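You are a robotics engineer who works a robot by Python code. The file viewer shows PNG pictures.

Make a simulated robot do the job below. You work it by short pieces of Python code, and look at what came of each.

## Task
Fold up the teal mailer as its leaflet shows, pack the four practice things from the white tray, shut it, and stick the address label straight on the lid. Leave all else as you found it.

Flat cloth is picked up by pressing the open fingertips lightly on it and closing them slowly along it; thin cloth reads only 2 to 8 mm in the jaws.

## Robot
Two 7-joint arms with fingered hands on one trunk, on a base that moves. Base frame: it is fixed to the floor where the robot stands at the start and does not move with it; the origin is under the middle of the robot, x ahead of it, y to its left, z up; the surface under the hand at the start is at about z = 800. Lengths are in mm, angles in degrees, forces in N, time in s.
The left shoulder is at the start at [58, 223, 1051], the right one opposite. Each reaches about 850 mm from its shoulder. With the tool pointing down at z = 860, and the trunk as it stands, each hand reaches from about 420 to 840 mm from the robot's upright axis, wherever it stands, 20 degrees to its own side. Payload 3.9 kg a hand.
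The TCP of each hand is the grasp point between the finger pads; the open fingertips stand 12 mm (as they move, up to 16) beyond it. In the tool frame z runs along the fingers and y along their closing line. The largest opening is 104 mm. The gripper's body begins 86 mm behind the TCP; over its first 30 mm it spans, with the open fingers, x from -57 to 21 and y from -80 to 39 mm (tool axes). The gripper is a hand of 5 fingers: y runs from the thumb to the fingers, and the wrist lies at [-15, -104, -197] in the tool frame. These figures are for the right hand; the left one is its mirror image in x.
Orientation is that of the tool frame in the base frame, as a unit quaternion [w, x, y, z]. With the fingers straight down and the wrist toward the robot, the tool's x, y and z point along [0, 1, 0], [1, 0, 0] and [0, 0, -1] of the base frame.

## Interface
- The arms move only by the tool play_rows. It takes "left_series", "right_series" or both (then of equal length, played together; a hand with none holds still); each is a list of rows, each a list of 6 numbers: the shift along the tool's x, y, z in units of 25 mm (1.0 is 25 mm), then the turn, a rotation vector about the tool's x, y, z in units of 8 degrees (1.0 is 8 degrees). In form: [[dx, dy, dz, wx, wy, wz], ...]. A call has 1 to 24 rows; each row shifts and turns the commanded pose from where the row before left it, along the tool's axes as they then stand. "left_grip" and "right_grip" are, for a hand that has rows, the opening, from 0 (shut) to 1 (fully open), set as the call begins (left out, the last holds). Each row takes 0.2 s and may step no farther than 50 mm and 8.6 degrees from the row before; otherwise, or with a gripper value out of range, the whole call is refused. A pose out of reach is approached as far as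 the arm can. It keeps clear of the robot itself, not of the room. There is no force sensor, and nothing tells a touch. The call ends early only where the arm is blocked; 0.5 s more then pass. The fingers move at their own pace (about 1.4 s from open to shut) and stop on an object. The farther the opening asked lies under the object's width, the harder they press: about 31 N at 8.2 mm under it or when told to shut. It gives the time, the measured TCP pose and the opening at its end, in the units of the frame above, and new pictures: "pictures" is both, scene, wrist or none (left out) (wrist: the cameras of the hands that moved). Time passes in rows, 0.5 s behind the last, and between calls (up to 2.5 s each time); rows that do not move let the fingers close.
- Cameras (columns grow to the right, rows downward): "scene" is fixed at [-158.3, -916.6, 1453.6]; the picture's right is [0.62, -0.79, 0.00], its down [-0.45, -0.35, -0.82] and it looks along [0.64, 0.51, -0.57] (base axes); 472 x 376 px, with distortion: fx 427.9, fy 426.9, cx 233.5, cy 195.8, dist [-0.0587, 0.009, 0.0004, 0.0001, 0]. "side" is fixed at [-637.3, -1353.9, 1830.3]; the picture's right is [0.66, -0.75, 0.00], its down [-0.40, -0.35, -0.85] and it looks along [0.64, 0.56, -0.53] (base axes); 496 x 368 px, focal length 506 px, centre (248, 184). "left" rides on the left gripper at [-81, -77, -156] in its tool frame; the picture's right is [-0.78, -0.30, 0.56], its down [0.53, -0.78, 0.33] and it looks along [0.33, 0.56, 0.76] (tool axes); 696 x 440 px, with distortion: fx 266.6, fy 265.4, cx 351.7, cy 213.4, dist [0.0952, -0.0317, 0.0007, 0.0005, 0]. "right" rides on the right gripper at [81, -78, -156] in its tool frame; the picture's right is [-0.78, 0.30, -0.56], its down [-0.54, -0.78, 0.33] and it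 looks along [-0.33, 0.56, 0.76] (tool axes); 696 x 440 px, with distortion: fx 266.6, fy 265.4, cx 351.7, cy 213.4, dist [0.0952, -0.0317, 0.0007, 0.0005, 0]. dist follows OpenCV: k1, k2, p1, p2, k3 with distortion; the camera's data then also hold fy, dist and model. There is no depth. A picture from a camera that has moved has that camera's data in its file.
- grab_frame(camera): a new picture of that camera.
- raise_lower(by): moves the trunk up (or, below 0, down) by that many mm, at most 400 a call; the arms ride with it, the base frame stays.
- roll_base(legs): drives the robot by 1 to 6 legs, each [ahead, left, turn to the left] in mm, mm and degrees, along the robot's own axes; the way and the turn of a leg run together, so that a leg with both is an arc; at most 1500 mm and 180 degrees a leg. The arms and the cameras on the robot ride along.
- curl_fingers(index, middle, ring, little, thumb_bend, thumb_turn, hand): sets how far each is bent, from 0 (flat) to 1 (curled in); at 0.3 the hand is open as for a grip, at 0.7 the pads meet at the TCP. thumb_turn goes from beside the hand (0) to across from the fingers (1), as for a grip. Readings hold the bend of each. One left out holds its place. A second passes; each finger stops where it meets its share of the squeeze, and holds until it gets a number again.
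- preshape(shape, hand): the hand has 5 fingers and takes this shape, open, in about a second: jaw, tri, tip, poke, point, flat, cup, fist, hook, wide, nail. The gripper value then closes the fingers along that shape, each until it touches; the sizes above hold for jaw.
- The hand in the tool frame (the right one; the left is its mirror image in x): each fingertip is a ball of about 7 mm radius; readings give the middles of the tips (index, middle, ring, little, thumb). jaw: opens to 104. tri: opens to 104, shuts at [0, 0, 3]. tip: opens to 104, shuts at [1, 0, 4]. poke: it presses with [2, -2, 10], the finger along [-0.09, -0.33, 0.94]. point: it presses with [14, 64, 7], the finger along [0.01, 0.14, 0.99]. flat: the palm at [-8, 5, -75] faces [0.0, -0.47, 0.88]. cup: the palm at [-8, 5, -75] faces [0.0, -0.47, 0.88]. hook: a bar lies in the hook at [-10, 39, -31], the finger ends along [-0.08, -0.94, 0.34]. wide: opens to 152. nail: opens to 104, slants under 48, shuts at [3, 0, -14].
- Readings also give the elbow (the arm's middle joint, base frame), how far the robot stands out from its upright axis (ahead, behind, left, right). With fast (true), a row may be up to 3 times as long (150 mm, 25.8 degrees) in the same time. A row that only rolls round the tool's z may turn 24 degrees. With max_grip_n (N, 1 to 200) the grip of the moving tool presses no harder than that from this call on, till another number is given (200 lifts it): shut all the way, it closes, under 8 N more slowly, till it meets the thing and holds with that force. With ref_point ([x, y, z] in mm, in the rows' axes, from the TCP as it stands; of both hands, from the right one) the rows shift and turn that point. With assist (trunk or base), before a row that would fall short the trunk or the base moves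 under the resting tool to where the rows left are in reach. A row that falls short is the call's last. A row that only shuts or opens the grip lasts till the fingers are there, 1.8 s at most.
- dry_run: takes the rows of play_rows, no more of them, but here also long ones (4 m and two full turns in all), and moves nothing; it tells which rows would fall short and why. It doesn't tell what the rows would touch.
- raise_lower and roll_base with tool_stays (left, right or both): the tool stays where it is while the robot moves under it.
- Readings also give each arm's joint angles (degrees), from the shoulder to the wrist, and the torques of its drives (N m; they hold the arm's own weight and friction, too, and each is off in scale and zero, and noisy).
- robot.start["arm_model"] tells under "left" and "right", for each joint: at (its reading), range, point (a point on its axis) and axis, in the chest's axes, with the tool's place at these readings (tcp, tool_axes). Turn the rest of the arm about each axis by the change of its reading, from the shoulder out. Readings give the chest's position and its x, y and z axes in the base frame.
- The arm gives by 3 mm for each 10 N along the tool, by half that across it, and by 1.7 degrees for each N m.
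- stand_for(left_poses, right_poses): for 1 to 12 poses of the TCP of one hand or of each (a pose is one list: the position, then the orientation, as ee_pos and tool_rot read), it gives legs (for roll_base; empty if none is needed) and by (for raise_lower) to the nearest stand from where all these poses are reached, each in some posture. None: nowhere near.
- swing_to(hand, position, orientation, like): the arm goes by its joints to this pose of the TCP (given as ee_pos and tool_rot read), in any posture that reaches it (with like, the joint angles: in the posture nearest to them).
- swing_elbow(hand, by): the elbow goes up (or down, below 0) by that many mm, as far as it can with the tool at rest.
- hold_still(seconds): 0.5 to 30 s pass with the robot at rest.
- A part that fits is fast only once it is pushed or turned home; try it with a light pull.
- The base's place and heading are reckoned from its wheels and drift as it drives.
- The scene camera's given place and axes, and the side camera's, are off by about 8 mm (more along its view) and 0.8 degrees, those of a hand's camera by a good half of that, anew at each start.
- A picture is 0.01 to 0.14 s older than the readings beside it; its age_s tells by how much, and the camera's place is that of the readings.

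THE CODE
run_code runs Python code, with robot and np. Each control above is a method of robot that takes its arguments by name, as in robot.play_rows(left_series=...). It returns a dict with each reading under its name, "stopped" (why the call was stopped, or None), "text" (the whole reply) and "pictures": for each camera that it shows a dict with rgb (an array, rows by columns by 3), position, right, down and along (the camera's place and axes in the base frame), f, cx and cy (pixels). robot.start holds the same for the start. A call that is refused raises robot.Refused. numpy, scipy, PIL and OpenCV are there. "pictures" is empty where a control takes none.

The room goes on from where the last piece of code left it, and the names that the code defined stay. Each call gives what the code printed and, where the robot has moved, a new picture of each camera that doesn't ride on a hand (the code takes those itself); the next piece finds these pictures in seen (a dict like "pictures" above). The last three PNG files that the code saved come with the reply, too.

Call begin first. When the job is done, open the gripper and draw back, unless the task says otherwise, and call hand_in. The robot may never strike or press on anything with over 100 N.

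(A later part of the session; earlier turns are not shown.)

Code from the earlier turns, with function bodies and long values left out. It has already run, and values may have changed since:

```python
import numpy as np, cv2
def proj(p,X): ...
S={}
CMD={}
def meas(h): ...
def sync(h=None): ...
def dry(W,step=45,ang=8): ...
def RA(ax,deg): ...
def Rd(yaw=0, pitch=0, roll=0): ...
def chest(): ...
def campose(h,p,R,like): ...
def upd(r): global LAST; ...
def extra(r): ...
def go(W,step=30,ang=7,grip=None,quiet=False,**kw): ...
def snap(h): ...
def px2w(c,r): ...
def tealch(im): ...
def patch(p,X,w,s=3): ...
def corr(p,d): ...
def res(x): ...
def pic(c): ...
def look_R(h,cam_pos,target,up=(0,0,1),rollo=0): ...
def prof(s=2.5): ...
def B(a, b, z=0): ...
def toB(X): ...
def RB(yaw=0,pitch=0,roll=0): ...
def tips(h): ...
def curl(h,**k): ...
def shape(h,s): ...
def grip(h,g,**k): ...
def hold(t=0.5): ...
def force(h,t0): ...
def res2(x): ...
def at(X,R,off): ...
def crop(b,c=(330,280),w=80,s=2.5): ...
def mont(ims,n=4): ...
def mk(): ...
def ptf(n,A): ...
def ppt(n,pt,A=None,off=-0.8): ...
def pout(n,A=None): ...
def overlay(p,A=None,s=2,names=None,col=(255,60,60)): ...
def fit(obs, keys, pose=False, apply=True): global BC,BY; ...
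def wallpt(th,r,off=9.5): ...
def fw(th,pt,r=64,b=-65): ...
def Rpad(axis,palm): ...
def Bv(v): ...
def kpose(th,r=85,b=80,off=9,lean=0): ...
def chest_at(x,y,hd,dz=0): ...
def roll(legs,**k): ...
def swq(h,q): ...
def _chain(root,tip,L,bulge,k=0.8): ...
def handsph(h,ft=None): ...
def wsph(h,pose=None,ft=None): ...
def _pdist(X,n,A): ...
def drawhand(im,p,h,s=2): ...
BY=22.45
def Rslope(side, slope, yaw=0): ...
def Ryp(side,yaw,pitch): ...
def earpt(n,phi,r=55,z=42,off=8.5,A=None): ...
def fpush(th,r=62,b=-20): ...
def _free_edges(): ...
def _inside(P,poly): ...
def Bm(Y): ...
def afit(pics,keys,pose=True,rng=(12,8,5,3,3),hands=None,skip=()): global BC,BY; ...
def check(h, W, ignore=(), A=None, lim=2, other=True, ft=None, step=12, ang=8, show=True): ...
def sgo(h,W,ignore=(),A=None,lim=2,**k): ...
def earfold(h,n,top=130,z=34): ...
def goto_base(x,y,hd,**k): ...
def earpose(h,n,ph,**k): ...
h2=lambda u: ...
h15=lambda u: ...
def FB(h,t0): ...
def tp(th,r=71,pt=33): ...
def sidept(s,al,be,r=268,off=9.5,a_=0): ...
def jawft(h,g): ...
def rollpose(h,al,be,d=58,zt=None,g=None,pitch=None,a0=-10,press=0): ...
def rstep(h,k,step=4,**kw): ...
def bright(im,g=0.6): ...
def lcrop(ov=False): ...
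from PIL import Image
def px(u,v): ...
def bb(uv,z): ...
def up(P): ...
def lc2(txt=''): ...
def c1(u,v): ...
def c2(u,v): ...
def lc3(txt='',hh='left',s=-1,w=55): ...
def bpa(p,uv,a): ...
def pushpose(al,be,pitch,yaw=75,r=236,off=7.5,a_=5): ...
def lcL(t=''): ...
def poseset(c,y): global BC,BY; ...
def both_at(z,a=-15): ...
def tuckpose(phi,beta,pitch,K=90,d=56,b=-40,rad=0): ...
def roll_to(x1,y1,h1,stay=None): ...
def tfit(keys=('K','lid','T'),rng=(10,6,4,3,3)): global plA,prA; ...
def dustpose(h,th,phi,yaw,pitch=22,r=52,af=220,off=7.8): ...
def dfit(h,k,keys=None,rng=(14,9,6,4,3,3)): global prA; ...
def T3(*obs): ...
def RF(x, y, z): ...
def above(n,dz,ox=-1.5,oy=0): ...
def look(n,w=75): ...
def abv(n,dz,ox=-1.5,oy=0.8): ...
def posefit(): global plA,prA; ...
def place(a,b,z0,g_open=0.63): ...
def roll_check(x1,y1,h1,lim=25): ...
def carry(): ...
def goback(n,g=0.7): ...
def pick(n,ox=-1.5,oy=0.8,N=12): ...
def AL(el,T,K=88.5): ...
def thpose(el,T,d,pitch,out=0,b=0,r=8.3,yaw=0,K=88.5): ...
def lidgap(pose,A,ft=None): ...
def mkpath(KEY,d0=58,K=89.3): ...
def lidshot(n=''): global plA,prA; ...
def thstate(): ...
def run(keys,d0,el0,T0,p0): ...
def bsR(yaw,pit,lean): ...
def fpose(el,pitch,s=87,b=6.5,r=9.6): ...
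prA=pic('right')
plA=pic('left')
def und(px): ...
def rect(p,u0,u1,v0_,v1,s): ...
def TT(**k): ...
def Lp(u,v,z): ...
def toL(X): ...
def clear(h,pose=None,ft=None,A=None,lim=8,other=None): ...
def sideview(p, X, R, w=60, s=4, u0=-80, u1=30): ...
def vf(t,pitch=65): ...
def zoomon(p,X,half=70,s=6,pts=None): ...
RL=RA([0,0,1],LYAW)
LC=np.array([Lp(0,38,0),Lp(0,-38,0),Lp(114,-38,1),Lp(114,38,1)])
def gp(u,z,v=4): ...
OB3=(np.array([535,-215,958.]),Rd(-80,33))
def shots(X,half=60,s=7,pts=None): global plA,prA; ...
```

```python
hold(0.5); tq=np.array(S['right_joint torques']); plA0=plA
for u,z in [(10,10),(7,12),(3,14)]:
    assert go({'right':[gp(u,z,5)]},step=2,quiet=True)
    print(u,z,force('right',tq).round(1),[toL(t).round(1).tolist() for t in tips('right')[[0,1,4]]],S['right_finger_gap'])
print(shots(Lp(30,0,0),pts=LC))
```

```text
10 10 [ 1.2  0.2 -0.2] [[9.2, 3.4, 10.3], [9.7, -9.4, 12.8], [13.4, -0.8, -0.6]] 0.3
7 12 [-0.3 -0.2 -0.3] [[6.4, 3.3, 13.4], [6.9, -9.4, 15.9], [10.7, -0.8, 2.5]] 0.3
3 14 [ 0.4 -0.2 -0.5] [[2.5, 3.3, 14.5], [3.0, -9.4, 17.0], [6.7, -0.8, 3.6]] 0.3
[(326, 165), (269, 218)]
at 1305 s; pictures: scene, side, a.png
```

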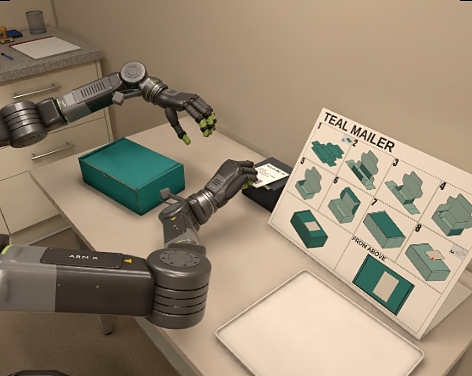

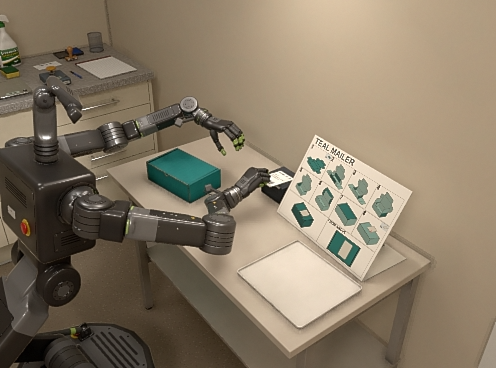

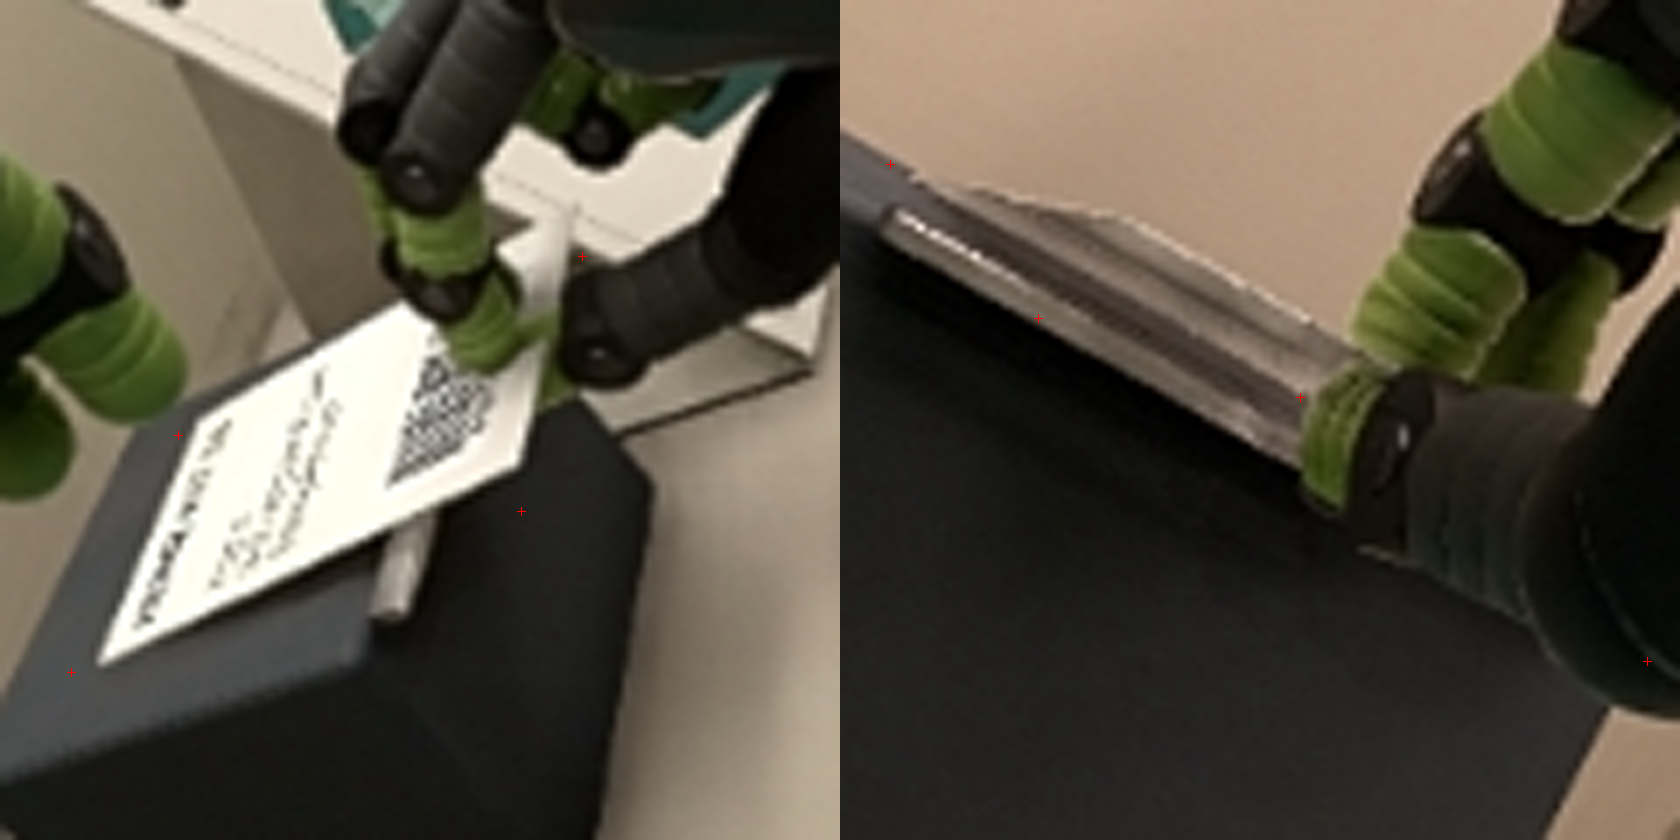

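```python
assert go({'right':[gp(3,50,5)]},step=3,quiet=True); hold(1.0)
print([toL(t).round(1).tolist() for t in tips('right')[[0,1,4]]],S['right_finger_gap'])
print(shots(Lp(40,0,25),half=70,s=6,pts=LC))
```

```text
[[1.5, 5.2, 50.4], [0.3, -9.3, 50.9], [5.6, -0.6, 38.8]] 0.3
[(300, 145), (249, 215)]
at 1309 s; pictures: scene, side, a.png
```

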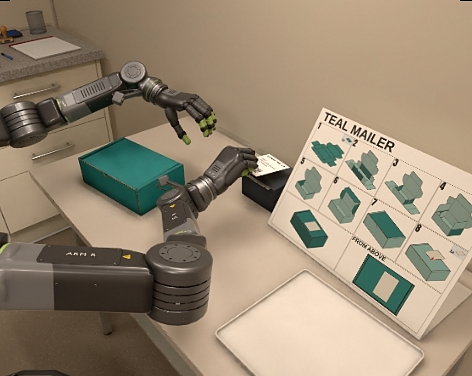

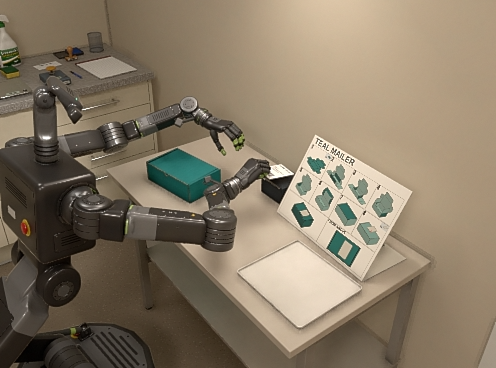

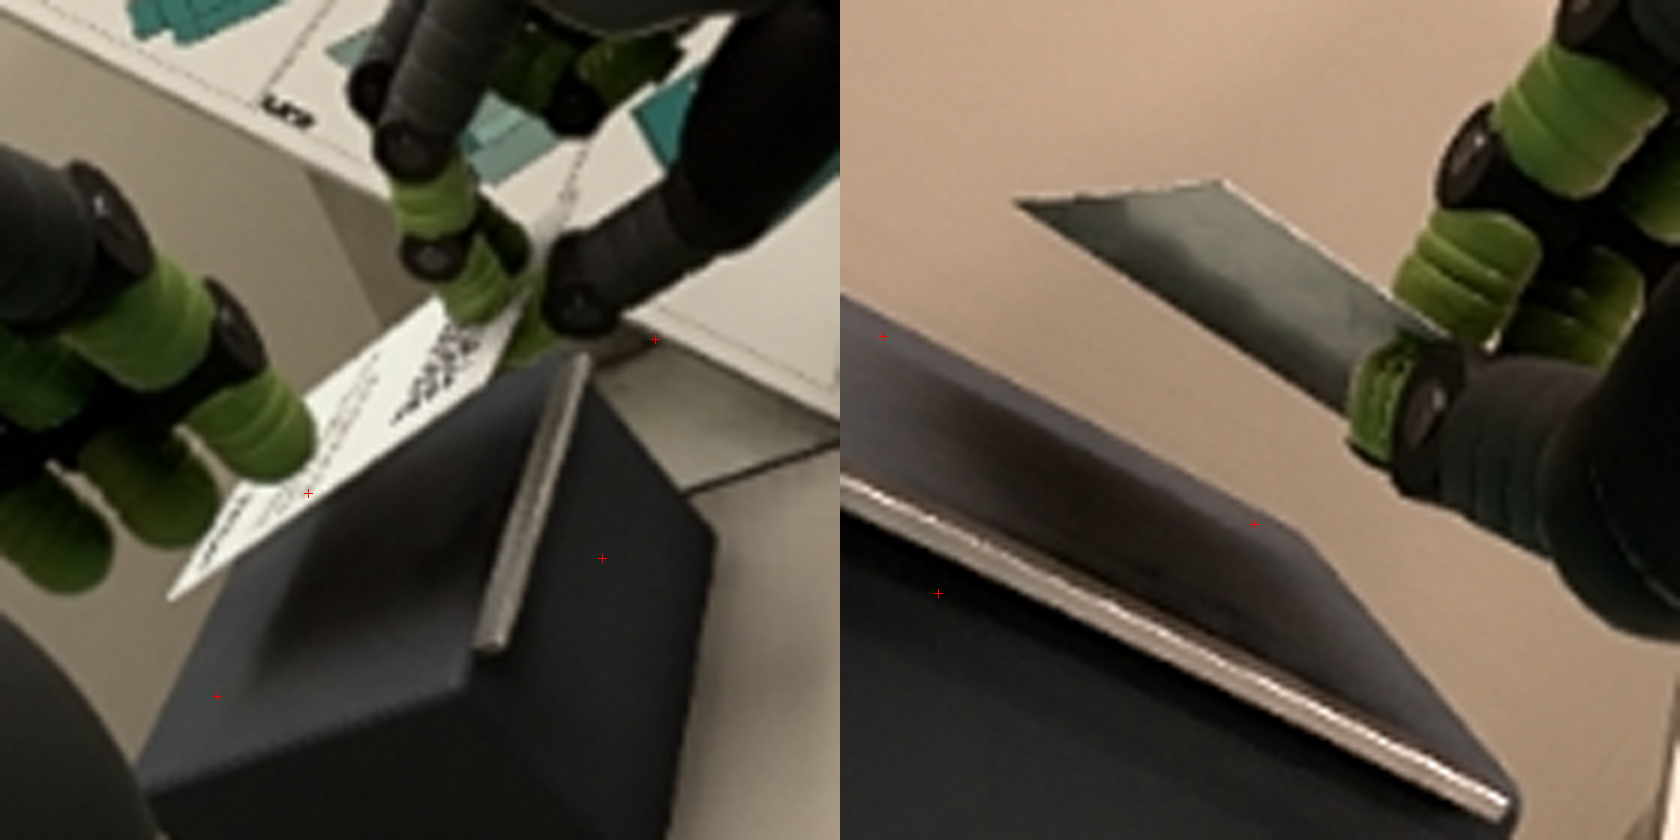

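```python
OB4=(np.array([500,-200,1010.]),Rd(-62,22)); print(dry({'left':[OB4]})[:60],clear('left',OB4,lim=40,other=wsph('right')))
sgo('left',[OB4],step=15); hold(0.5)
print(shots(Lp(45,0,35),half=65,s=7))
```

```text
every row is in reach
left fingertips at the last pose, as n 
left: p=[ 497.4 -199.6 1009.8] err=[-2.6  0.4 -0.2] rot_err=[ 0.  -0.  -0.2] gap=56.0 q=[96, 18, -64, 71, 88, -54, -10] elb=[242, 172, 1044]
[(318, 127), (258, 208)]
at 1311 s; pictures: scene, side, a.png
```

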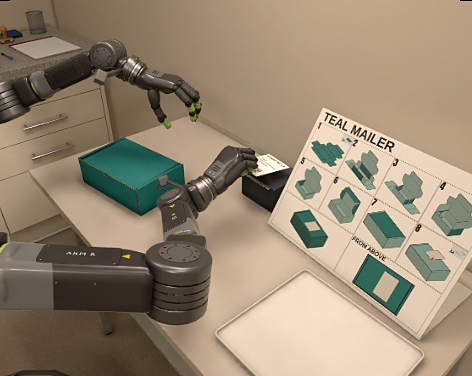

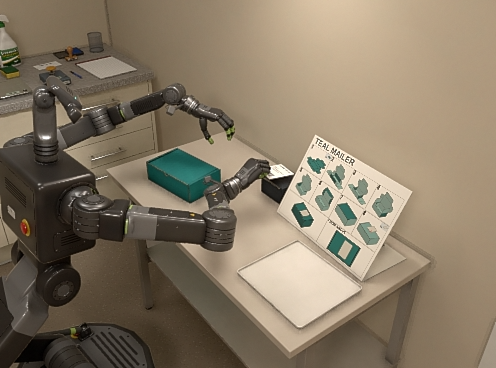

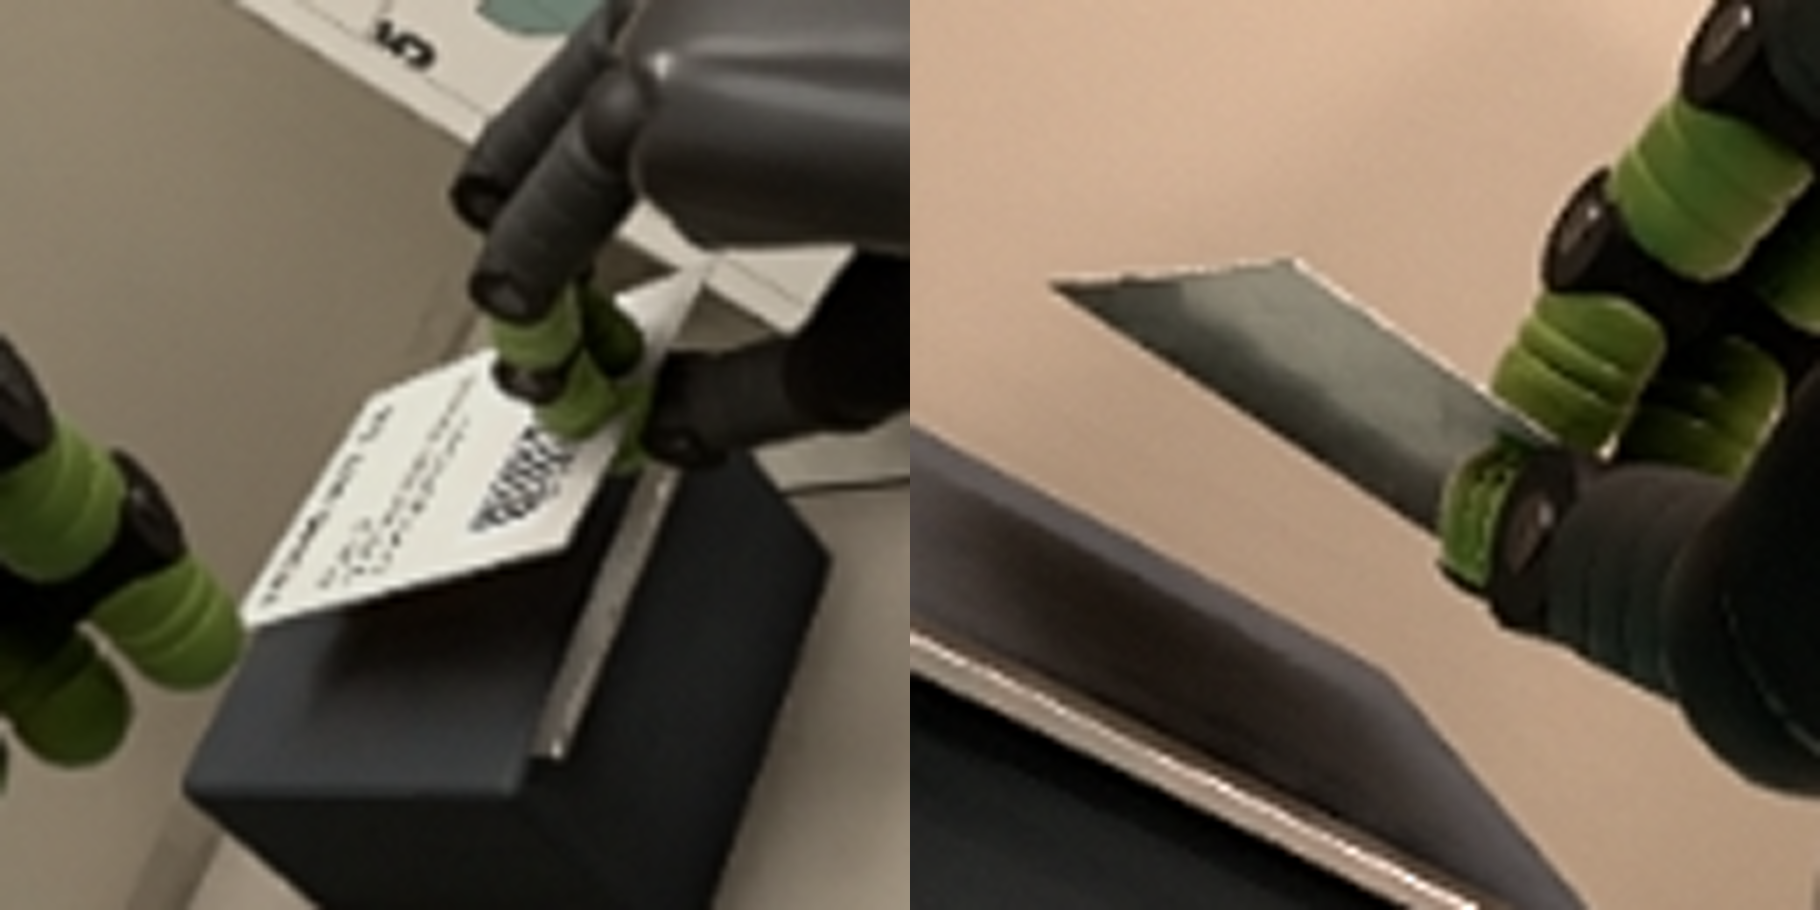

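```python
from scipy.optimize import least_squares
from scipy.spatial.transform import Rotation as Rot
LM=np.array([(0,38,0),(0,-38,0),(114,-38,0),(114,38,0.)])
def labfit(obs,P0,R0_):
    def f(x):
        R_=Rot.from_rotvec(x[3:]/50).as_matrix()@R0_; X=P0+x[:3]+LM@R_.T
        return np.concatenate([proj(p,X[k:k+1])[0]-px for p,k,px in obs]+[x*0.01])
    s=least_squares(f,np.zeros(6)); x=s.x; return P0+x[:3],Rot.from_rotvec(x[3:]/50).as_matrix()@R0_,s.fun[:-6].round(1)
def ob(p,off,s,d): return [(p,k,np.array(v)/s-0.5+np.array(off)) for k,v in d.items()]
obs=ob(plA,(318,127),7,{0:(566,546),1:(712,253),2:(369,394),3:(233,631)})+ob(prA,(258,208),7,{0:(383,260),3:(138,285)})
PLb,RLb,res=labfit(obs,Lp(-8,0,45),RL); print(res)
print([toL(x).round(1).tolist() for x in PLb+LM@RLb.T],Rot.from_matrix(RL.T@RLb).as_euler('ZYX',degrees=True).round(1))
ph,Rh=meas('right'); HP=Rh.T@(PLb-ph); HR=Rh.T@RLb
print('tips in label frame',[(RLb.T@(t-PLb)).round(1).tolist() for t in tips('right')[[0,1,4]]])
```

```text
[-0.3 -1.6  0.5 -0.6  0.4 -0.2 -0.5 -0.9 -0.9  0.2 -1.  -0.1]
[[-8.2, 38.3, 49.7], [-11.1, -37.5, 45.4], [101.2, -40.7, 26.1], [104.1, 35.1, 30.4]] [-1.6  9.8  3.3]
tips in label frame [[10.3, 5.6, 4.4], [9.5, -8.9, 5.6], [16.5, -0.7, -5.9]]
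at 1311 s; pictures: none, as the robot has not moved
```

```python
sgo('left',[(B(30,40,210),RB(-65,15))],step=25)
shape('left','poke'); hold(1.0); print(np.array(S['left_fingertips']).round(1).tolist())
VB=[]
for P,Rr in [(B(30,40,190),RB(-65,15)),(B(20,20,150),RB(-40,8))]:
    print(dry({'left':[(P,Rr)]})[:40]); sgo('left',[(P,Rr)],step=20); hold(0.5); VB.append(pic('left'))
afit(VB,[],skip=('IR','PR','eFR','eKR','IL','PL','eFL','eKL','T','DL','DR'),rng=(10,6,4,3,3))
def orthoB(p,z,s=3,w=140,hh=100):
    aa,bb=np.meshgrid(np.arange(hh,-hh,-1/s),np.arange(w,-w,-1/s),indexing='ij')
    zz=z(aa) if callable(z) else z+0*aa
    o=B(0,0,0); ea=B(1,0,0)-o; eb=B(0,1,0)-o
    X=o+aa[...,None]*ea+bb[...,None]*eb+zz[...,None]*np.array([0,0,1.])
    px=proj(p,X.reshape(-1,3)).reshape(*aa.shape,2).astype('f4'); im=cv2.remap(p['rgb'],px[...,0],px[...,1],cv2.INTER_CUBIC)
    return (255*(im/255.)**0.75).astype('u1')
def markB(im,pts,s=3,w=140,hh=100,col=(255,0,0)):
    for a,b in pts: cv2.drawMarker(im,(int(round((w-b)*s)),int(round((hh-a)*s))),col,0,11)
    return im
ims=[markB(orthoB(p,80),[(77,121),(77,-121),(-77,121),(-77,-121),(-77,0),(57,17.6),(57,-58.4),(-57,17.6),(-57,-58.4)]) for p in VB]
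Image.fromarray(np.hstack(ims)).save('a.png'); Image.fromarray(overlay(VB[1],names=['F','K','lid','SL','SR','PL','PR'])).save('b.png')
```

```text
left: p=[ 450.8  -24.8 1011.5] err=[-1.6  1.5  0. ] rot_err=[-0.  -0.3  0.1] gap=56.0 q=[94, 41, -58, 86, 100, -68, -19] elb=[189, 294, 1040]
[[-2.4, 0.8, 3.1], [9.1, -4.5, -47.6], [25.1, -6.9, -55.1], [37.2, -8.6, -63.1], [-6.0, -2.9, -40.5]]
every row is in reach
left fingertips at
left: p=[451.7 -24.5 992.9] err=[-0.7  1.8  1.4] rot_err=[ 0.1 -0.1  0.1] gap=0.0 q=[92, 41, -59, 87, 99, -66, -19] elb=[187, 297, 1031]
every row is in reach
left fingertips at
left: p=[441.2 -46.4 951.9] err=[-1.3  0.   0.4] rot_err=[ 0.1 -0.2 -0. ] gap=0.0 q=[96, 41, -69, 100, 73, -66, 23] elb=[191, 292, 1040]
{} [424.3 -67.5] 0.79 med 0.49 n 71
at 1319 s; pictures: scene, side, a.png, b.png
```

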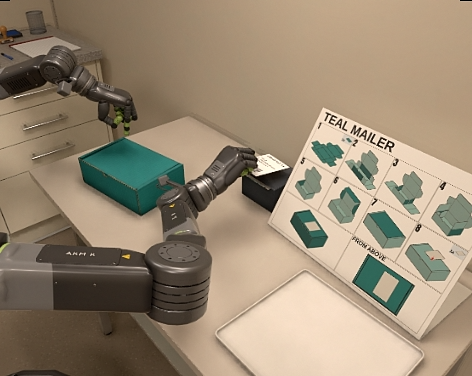

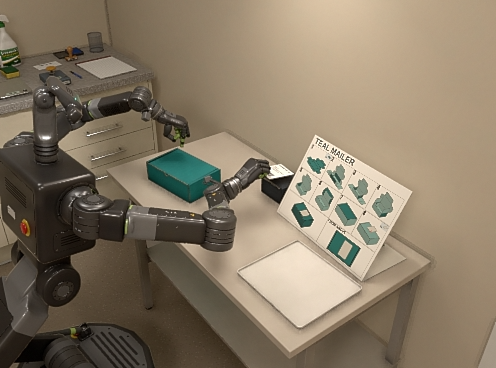

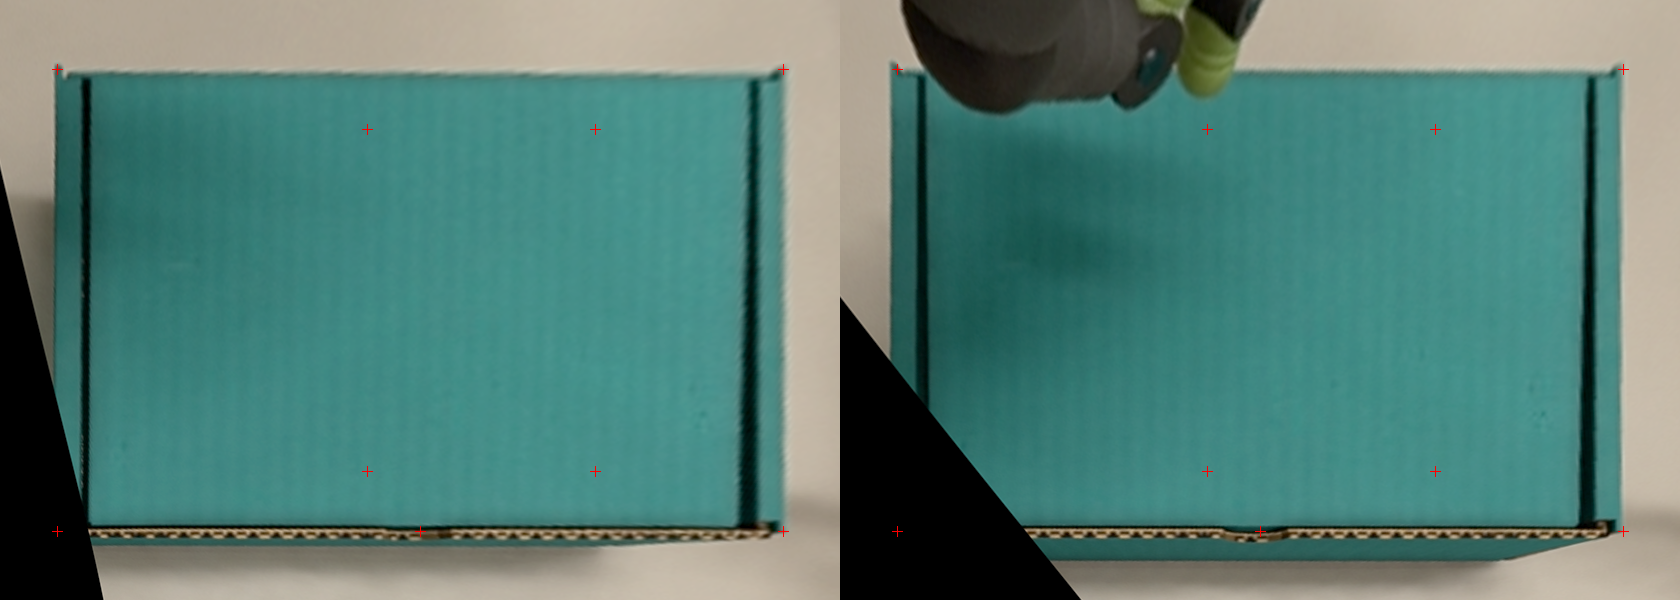

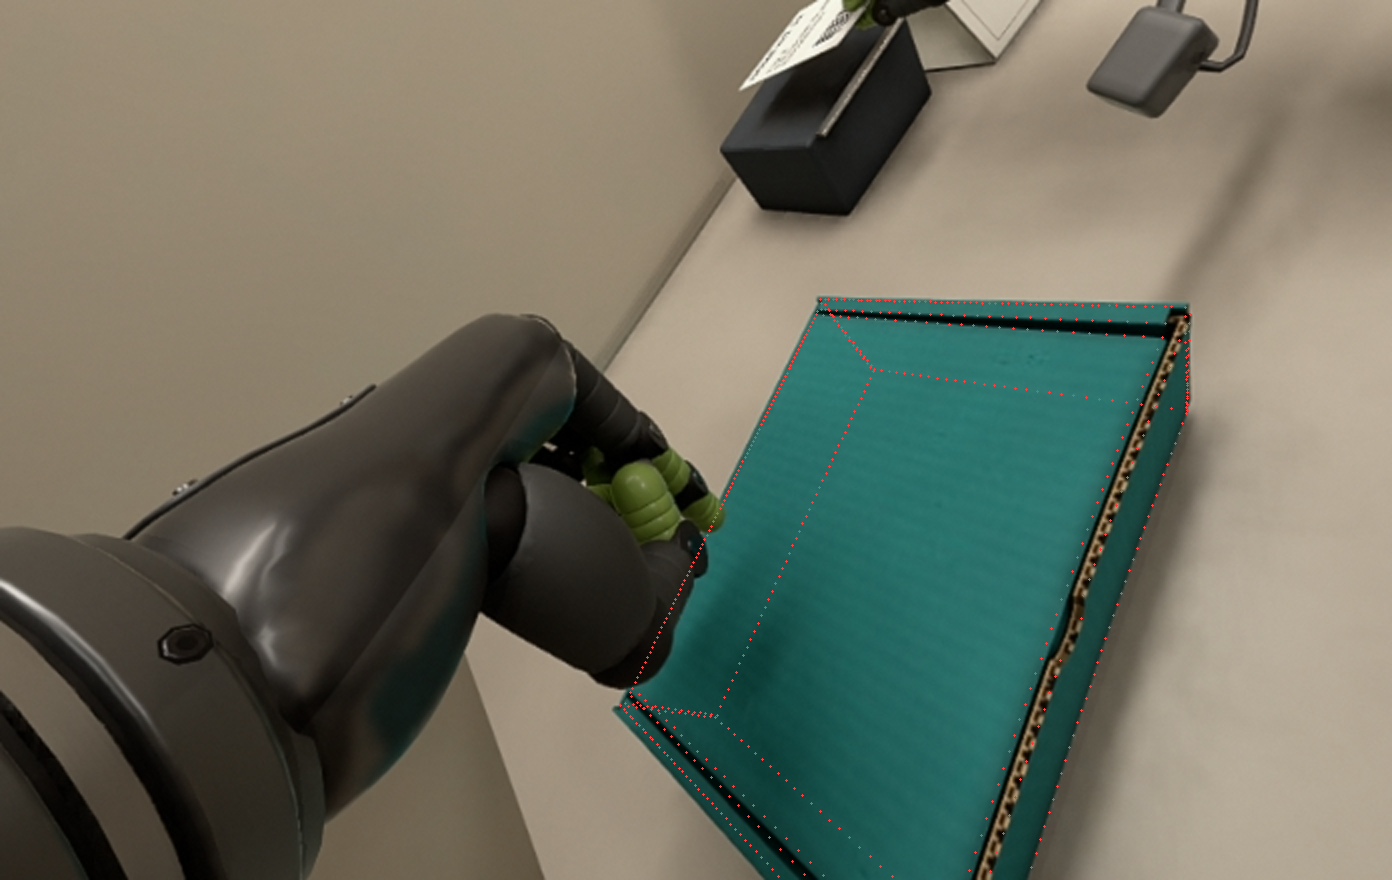

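```python
TA,TB=-1.0,-19.6; ZF=78.2
def labpose(hgt,tilt=11,da=0,db=0,dyaw=0):
    Rl=RA([0,0,1],BY+dyaw)@RA([0,1,0],tilt); far=B(TA+57+da,TB+db,ZF+hgt); P=far-Rl@np.array([114.,0,0])
    Rh=Rl@HR.T; return (P-Rh@HP,Rh)
sgo('left',[(B(60,55,150),RB(-55,10))],step=20)
p,Rr=CMD['right']
Wr=[(p+RL@[-40,15,25],Rr),(labpose(60)[0]+[20,-110,0],labpose(60)[1]),labpose(60),labpose(25)]
print(dry({'right':Wr+[labpose(0)]})[:300])
for w in Wr+[labpose(0)]: print(clear('right',w,lim=15,other=wsph('left')))
```

```text
left: p=[481.5 -11.6 953.8] err=[-2.   0.1  2.3] rot_err=[-0.3 -0.1 -0. ] gap=0.0 q=[92, 41, -64, 85, 90, -64, -11] elb=[190, 291, 1030]
every row is in reach
right fingertips at the last pose, as now bent (base frame): [[378.0, -82.0, 904.0], [377.0, -97.0, 905.0], [333.0, -114.0, 925.0], [328.0, -125.0, 927.0], [382.0, -88.0, 892.0]]




F:thumb2:-1 F:thumb1:7 F:thumb3:9 lid:thumb2:-2 lid:thumb3:-1 lid:thumb1:13 T:thumb2:1 T:thumb3:6 T:thumb1:13
at 1320 s; pictures: scene, side
```

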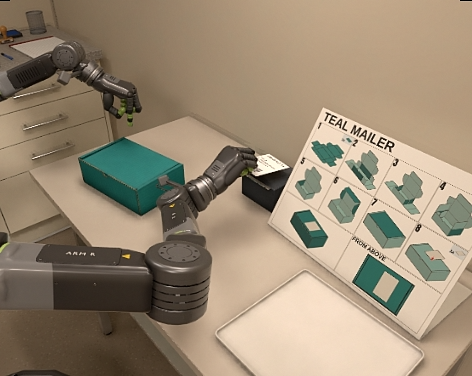

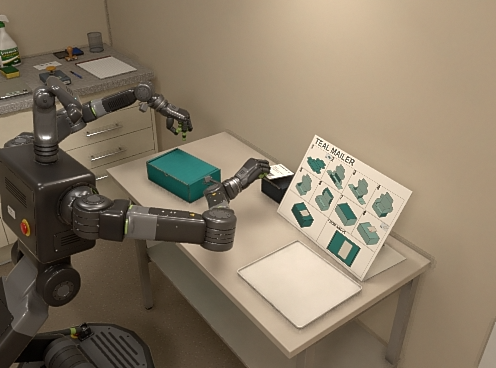

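```python
TILT=14
Wr=[(p+RL@[-40,15,25],Rr),(labpose(50,TILT)[0]+[20,-110,0],labpose(50,TILT)[1]),labpose(45,TILT),labpose(20,TILT)]
print(clear('right',labpose(0,TILT),lim=15))
sgo('right',Wr,step=10,lim=6); hold(1.0)
def labnow():
    ph,Rh=meas('right'); return ph+Rh@HP,Rh@HR
P_,R_=labnow(); X=P_+LM@R_.T
print(shots(X.mean(0),half=90,s=5,pts=X),np.array(S['right_fingertips'])[[0,1,4]].round(1).tolist())
```

```text
F:thumb2:5 F:thumb1:12 F:thumb3:12 lid:thumb2:4 lid:thumb3:5 T:thumb2:8 T:thumb3:10
right: p=[385.6 -85.6 931.5] err=[-1.5  1.   0.6] rot_err=[-0.  -0.5  0.1] gap=0.3 q=[87, 13, -101, 117, -25, -100, 92] elb=[215, -413, 976]
[(377, 97), (235, 180)] [[4.9, -4.3, -4.4], [-9.6, -4.3, -5.7], [-0.9, -13.0, 4.2]]
at 1331 s; pictures: scene, side, a.png
```

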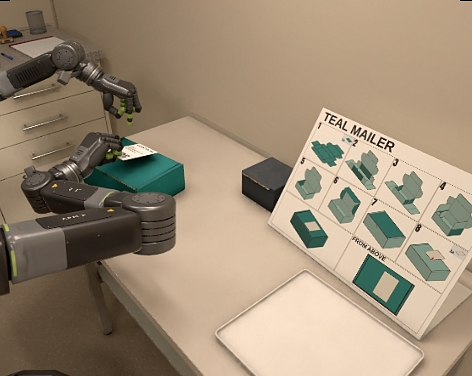

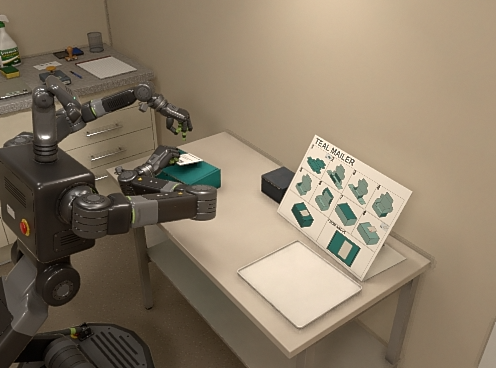

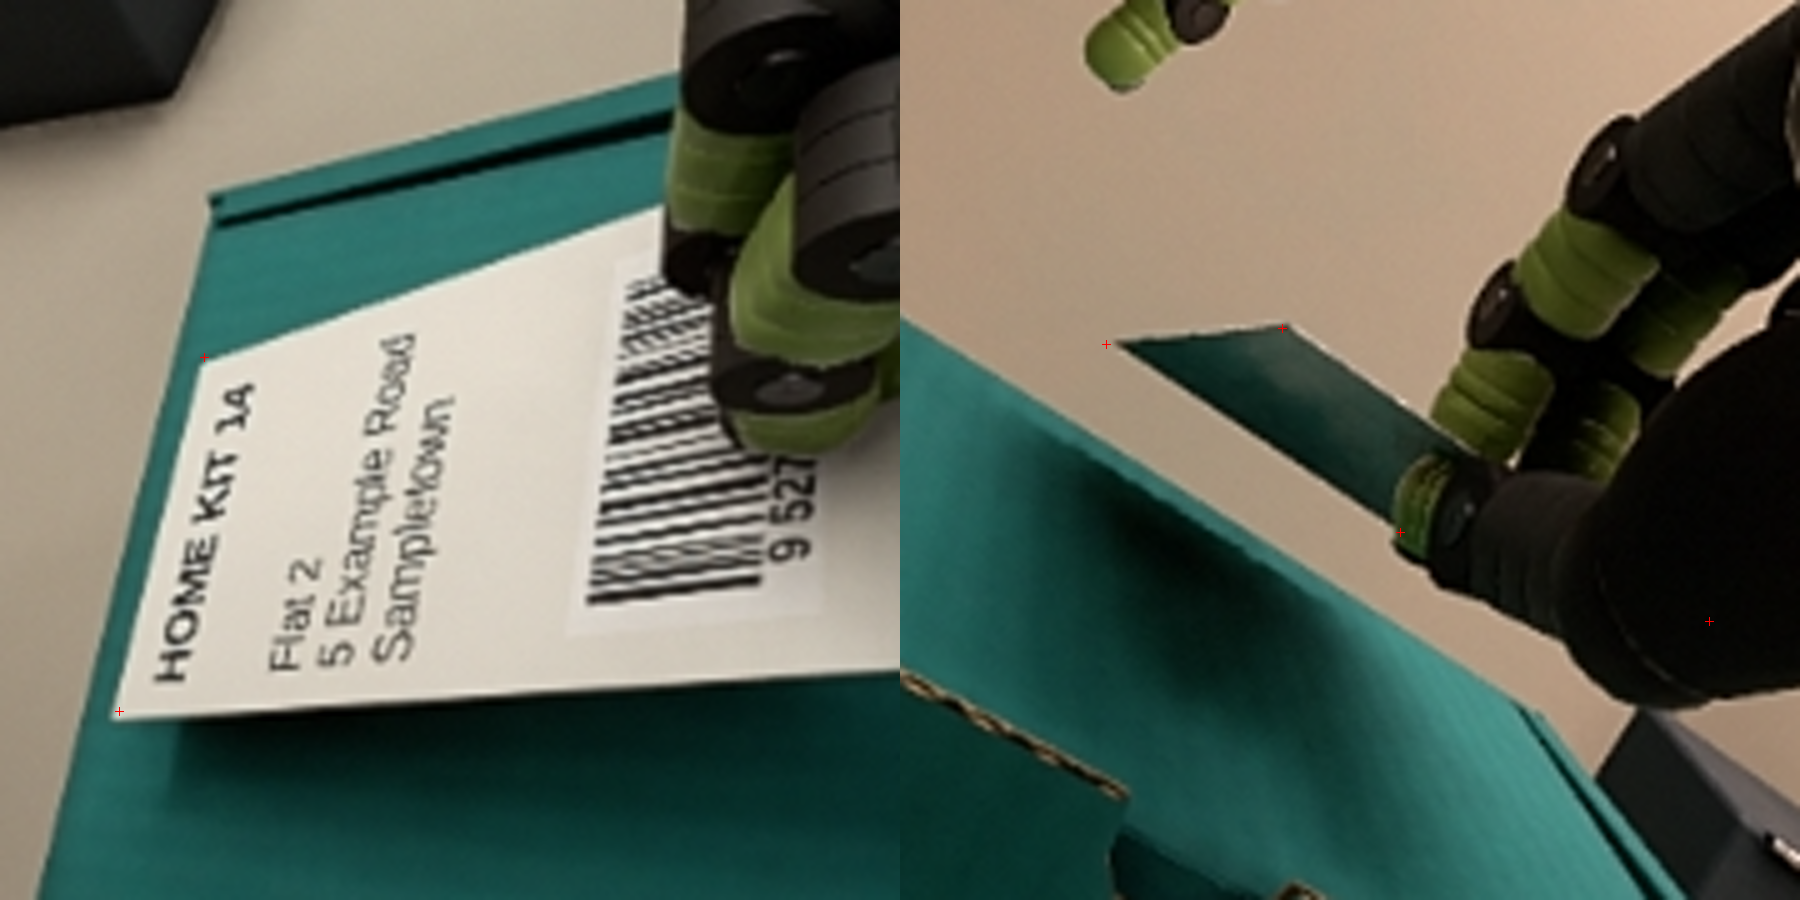

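```python
assert go({'right':[labpose(6,TILT)]},step=3,quiet=True); hold(1.0)
P_,R_=labnow(); X=P_+LM@R_.T; print([toB(x).round(1).tolist() for x in X])
print(shots(X.mean(0)+[-12,0,0],half=115,s=4,pts=X))
zl=lambda a: toB(X[3])[2]+(toB(X[3])[0]-a)*np.tan(np.radians(TILT))
im=markB(orthoB(plA,zl,s=5),[toB(x)[:2] for x in X],s=5); im2=markB(orthoB(plA,80,s=5),[(76,121.8),(76,-120.2),(-79,-120.2),(-79,0.8)],s=5)
Image.fromarray(np.vstack([im[100:900],im2[50:950]])).save('b.png')
```

```text
[[-55.7, 19.4, 112.1], [-55.5, -56.6, 112.3], [55.3, -56.4, 85.3], [55.1, 19.6, 85.2]]
[(374, 81), (214, 159)]
at 1333 s; pictures: scene, side, a.png, b.png
```

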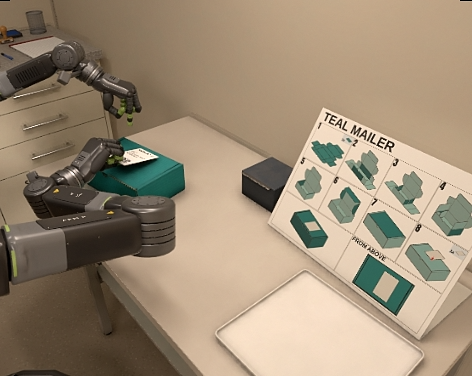

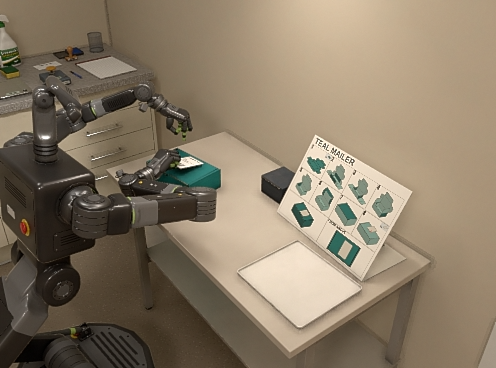

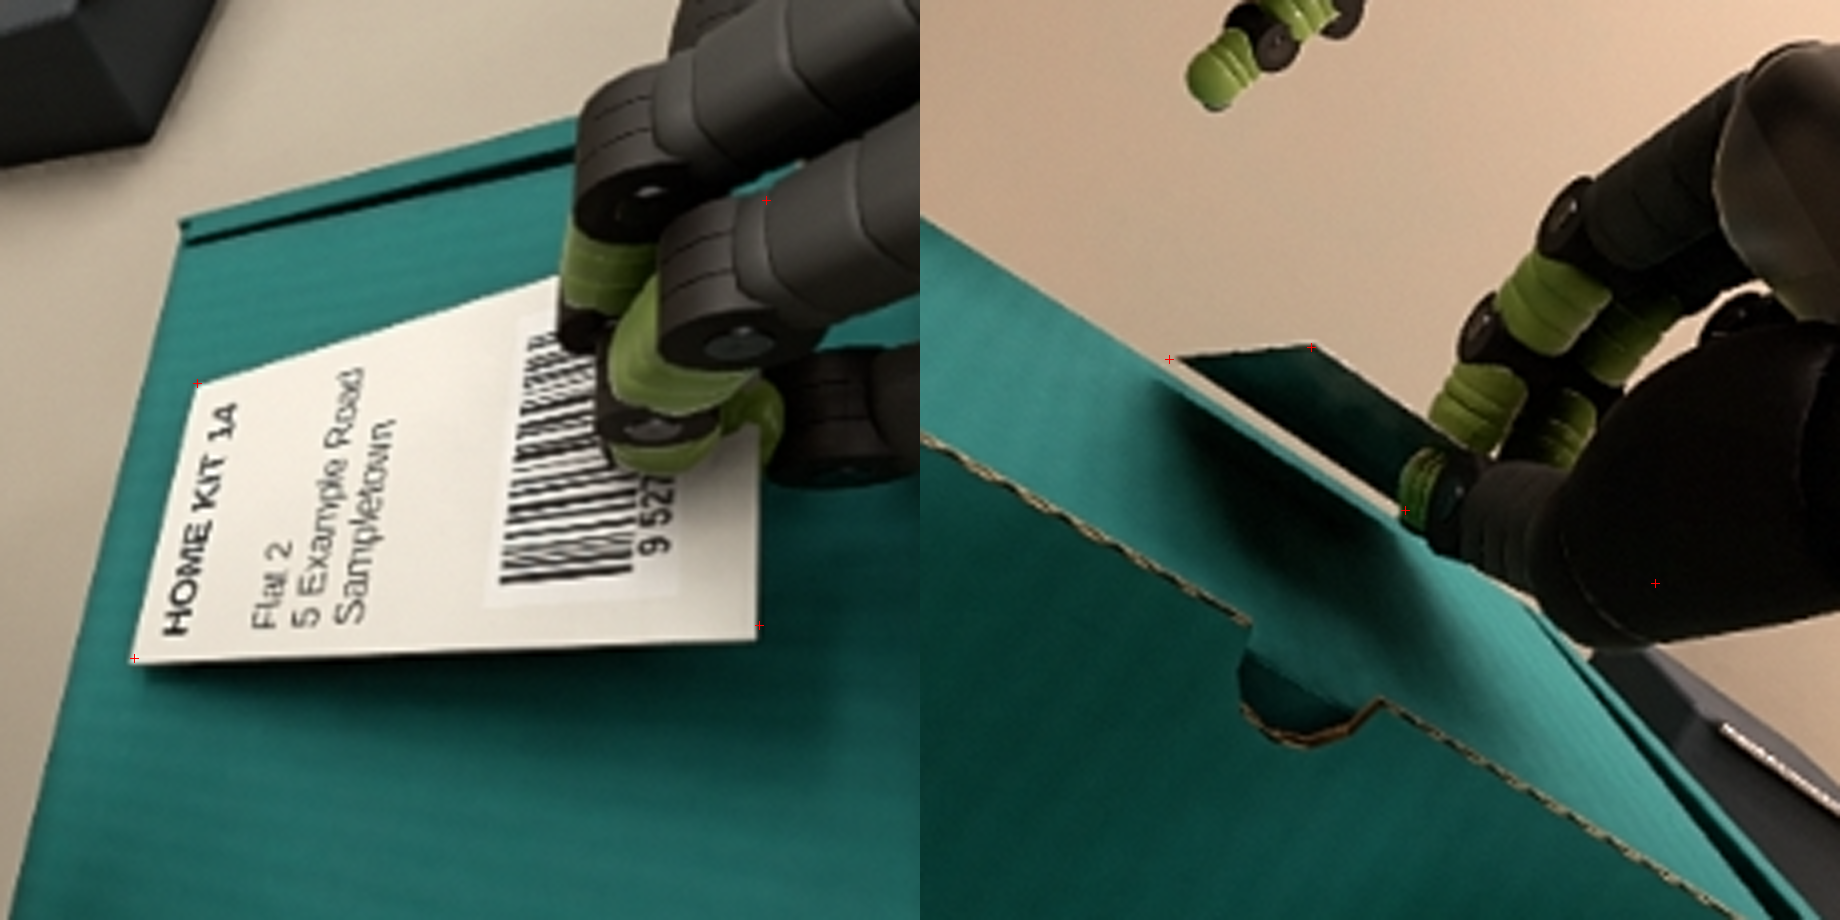

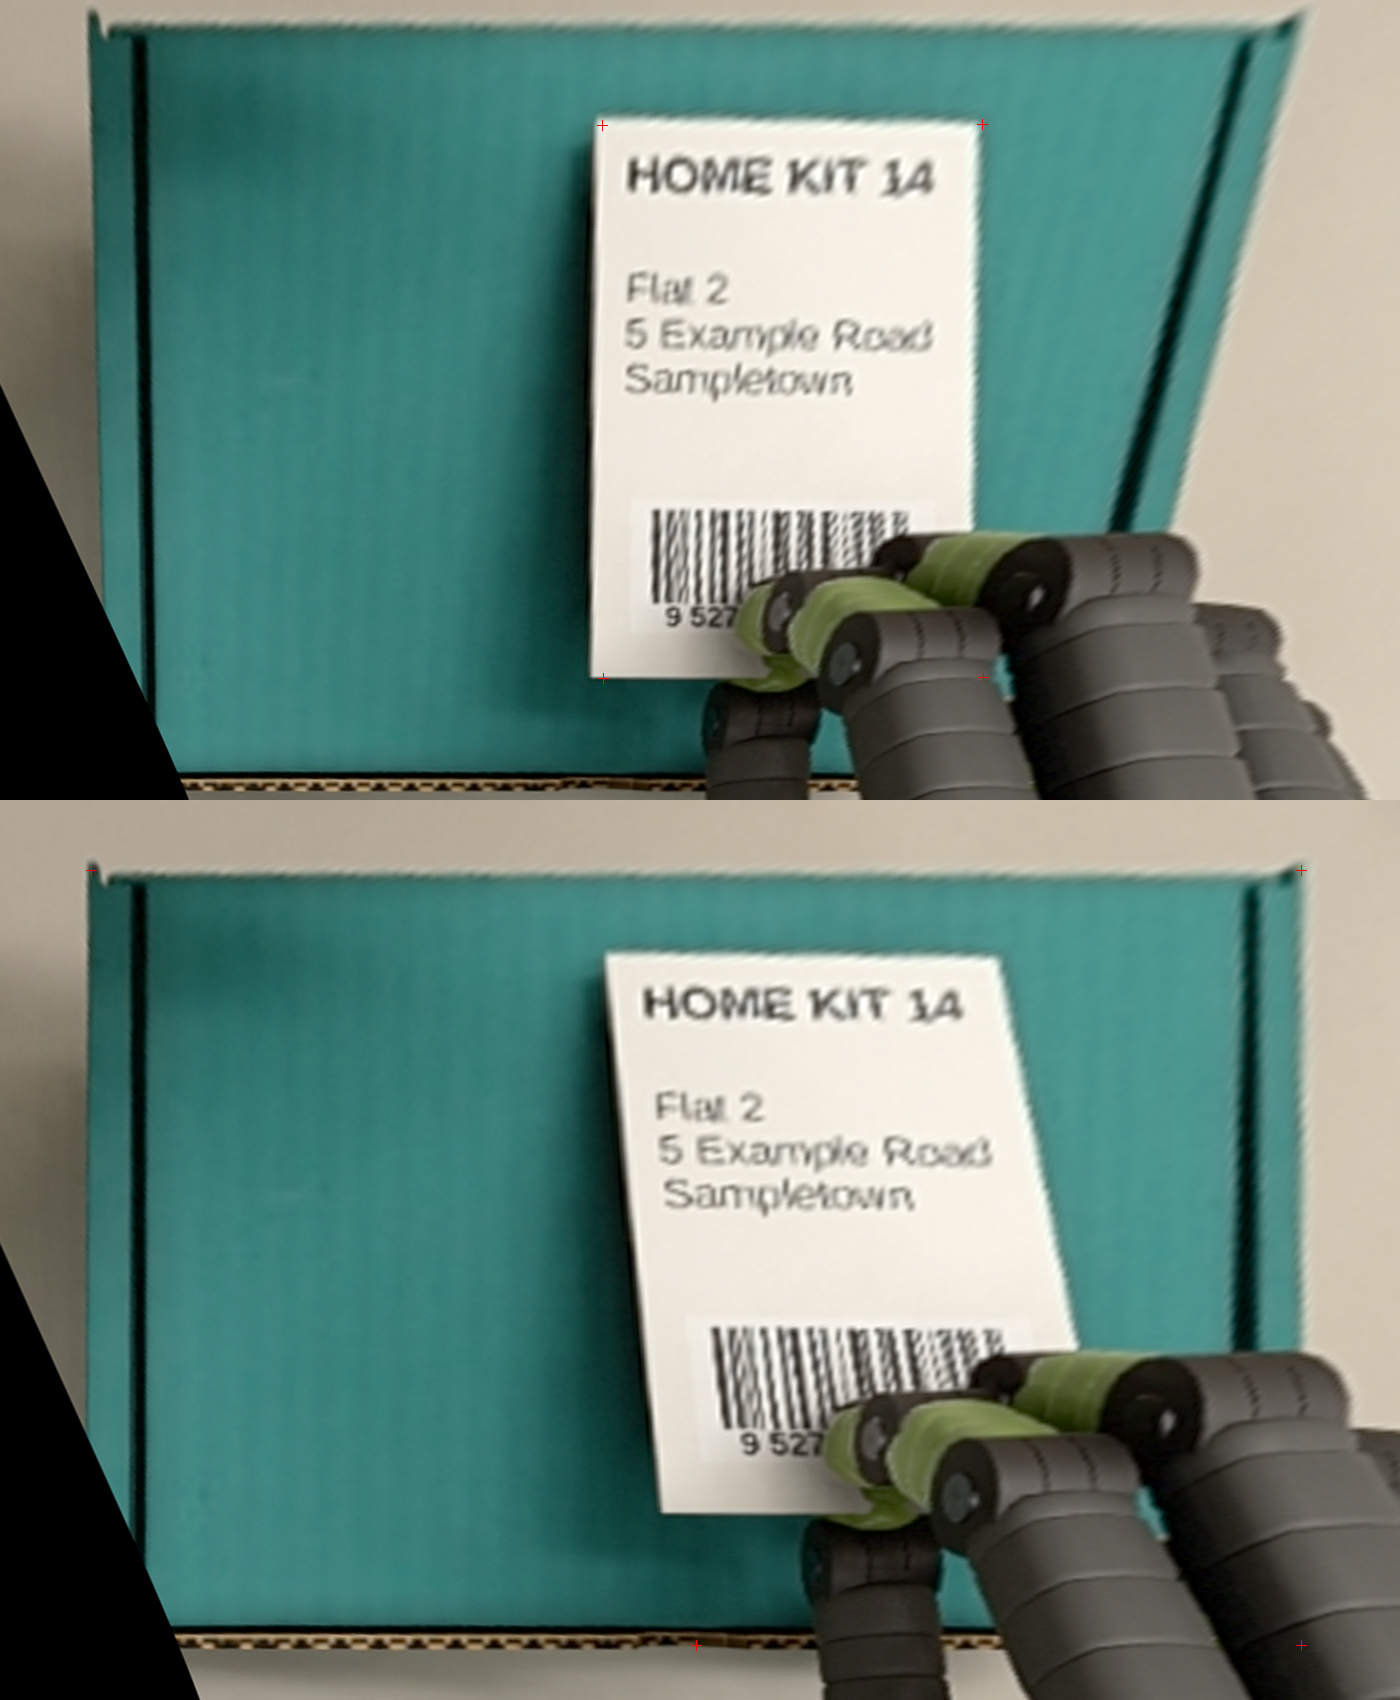

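```python
COR=dict(da=0.4,db=-1.8,dyaw=0.65)
assert go({'right':[labpose(4,TILT,**COR)]},step=2,quiet=True); hold(0.5)
assert go({'right':[labpose(-1,TILT,**COR)]},step=1.5,quiet=True); hold(1.0)
def labview(zl=None):
    P_,R_=labnow(); X=P_+LM@R_.T; print([toB(x).round(1).tolist() for x in X])
    shots(B(-12,-20,88),half=115,s=4)
    if zl is None: zl=lambda a: 78.4+(56.5-a)*np.tan(np.radians(TILT))
    im=markB(orthoB(plA,zl,s=5),[(56.5,18.7),(56.5,-57.9),(-55.3,18.7),(-55.3,-57.9)],s=5); Image.fromarray(im[50:950]).save('b.png')
labview()
```

```text
[[-54.9, 16.2, 103.9], [-54.0, -59.8, 104.1], [56.8, -58.5, 77.2], [55.9, 17.5, 77.0]]
at 1336 s; pictures: scene, side, a.png, b.png
```

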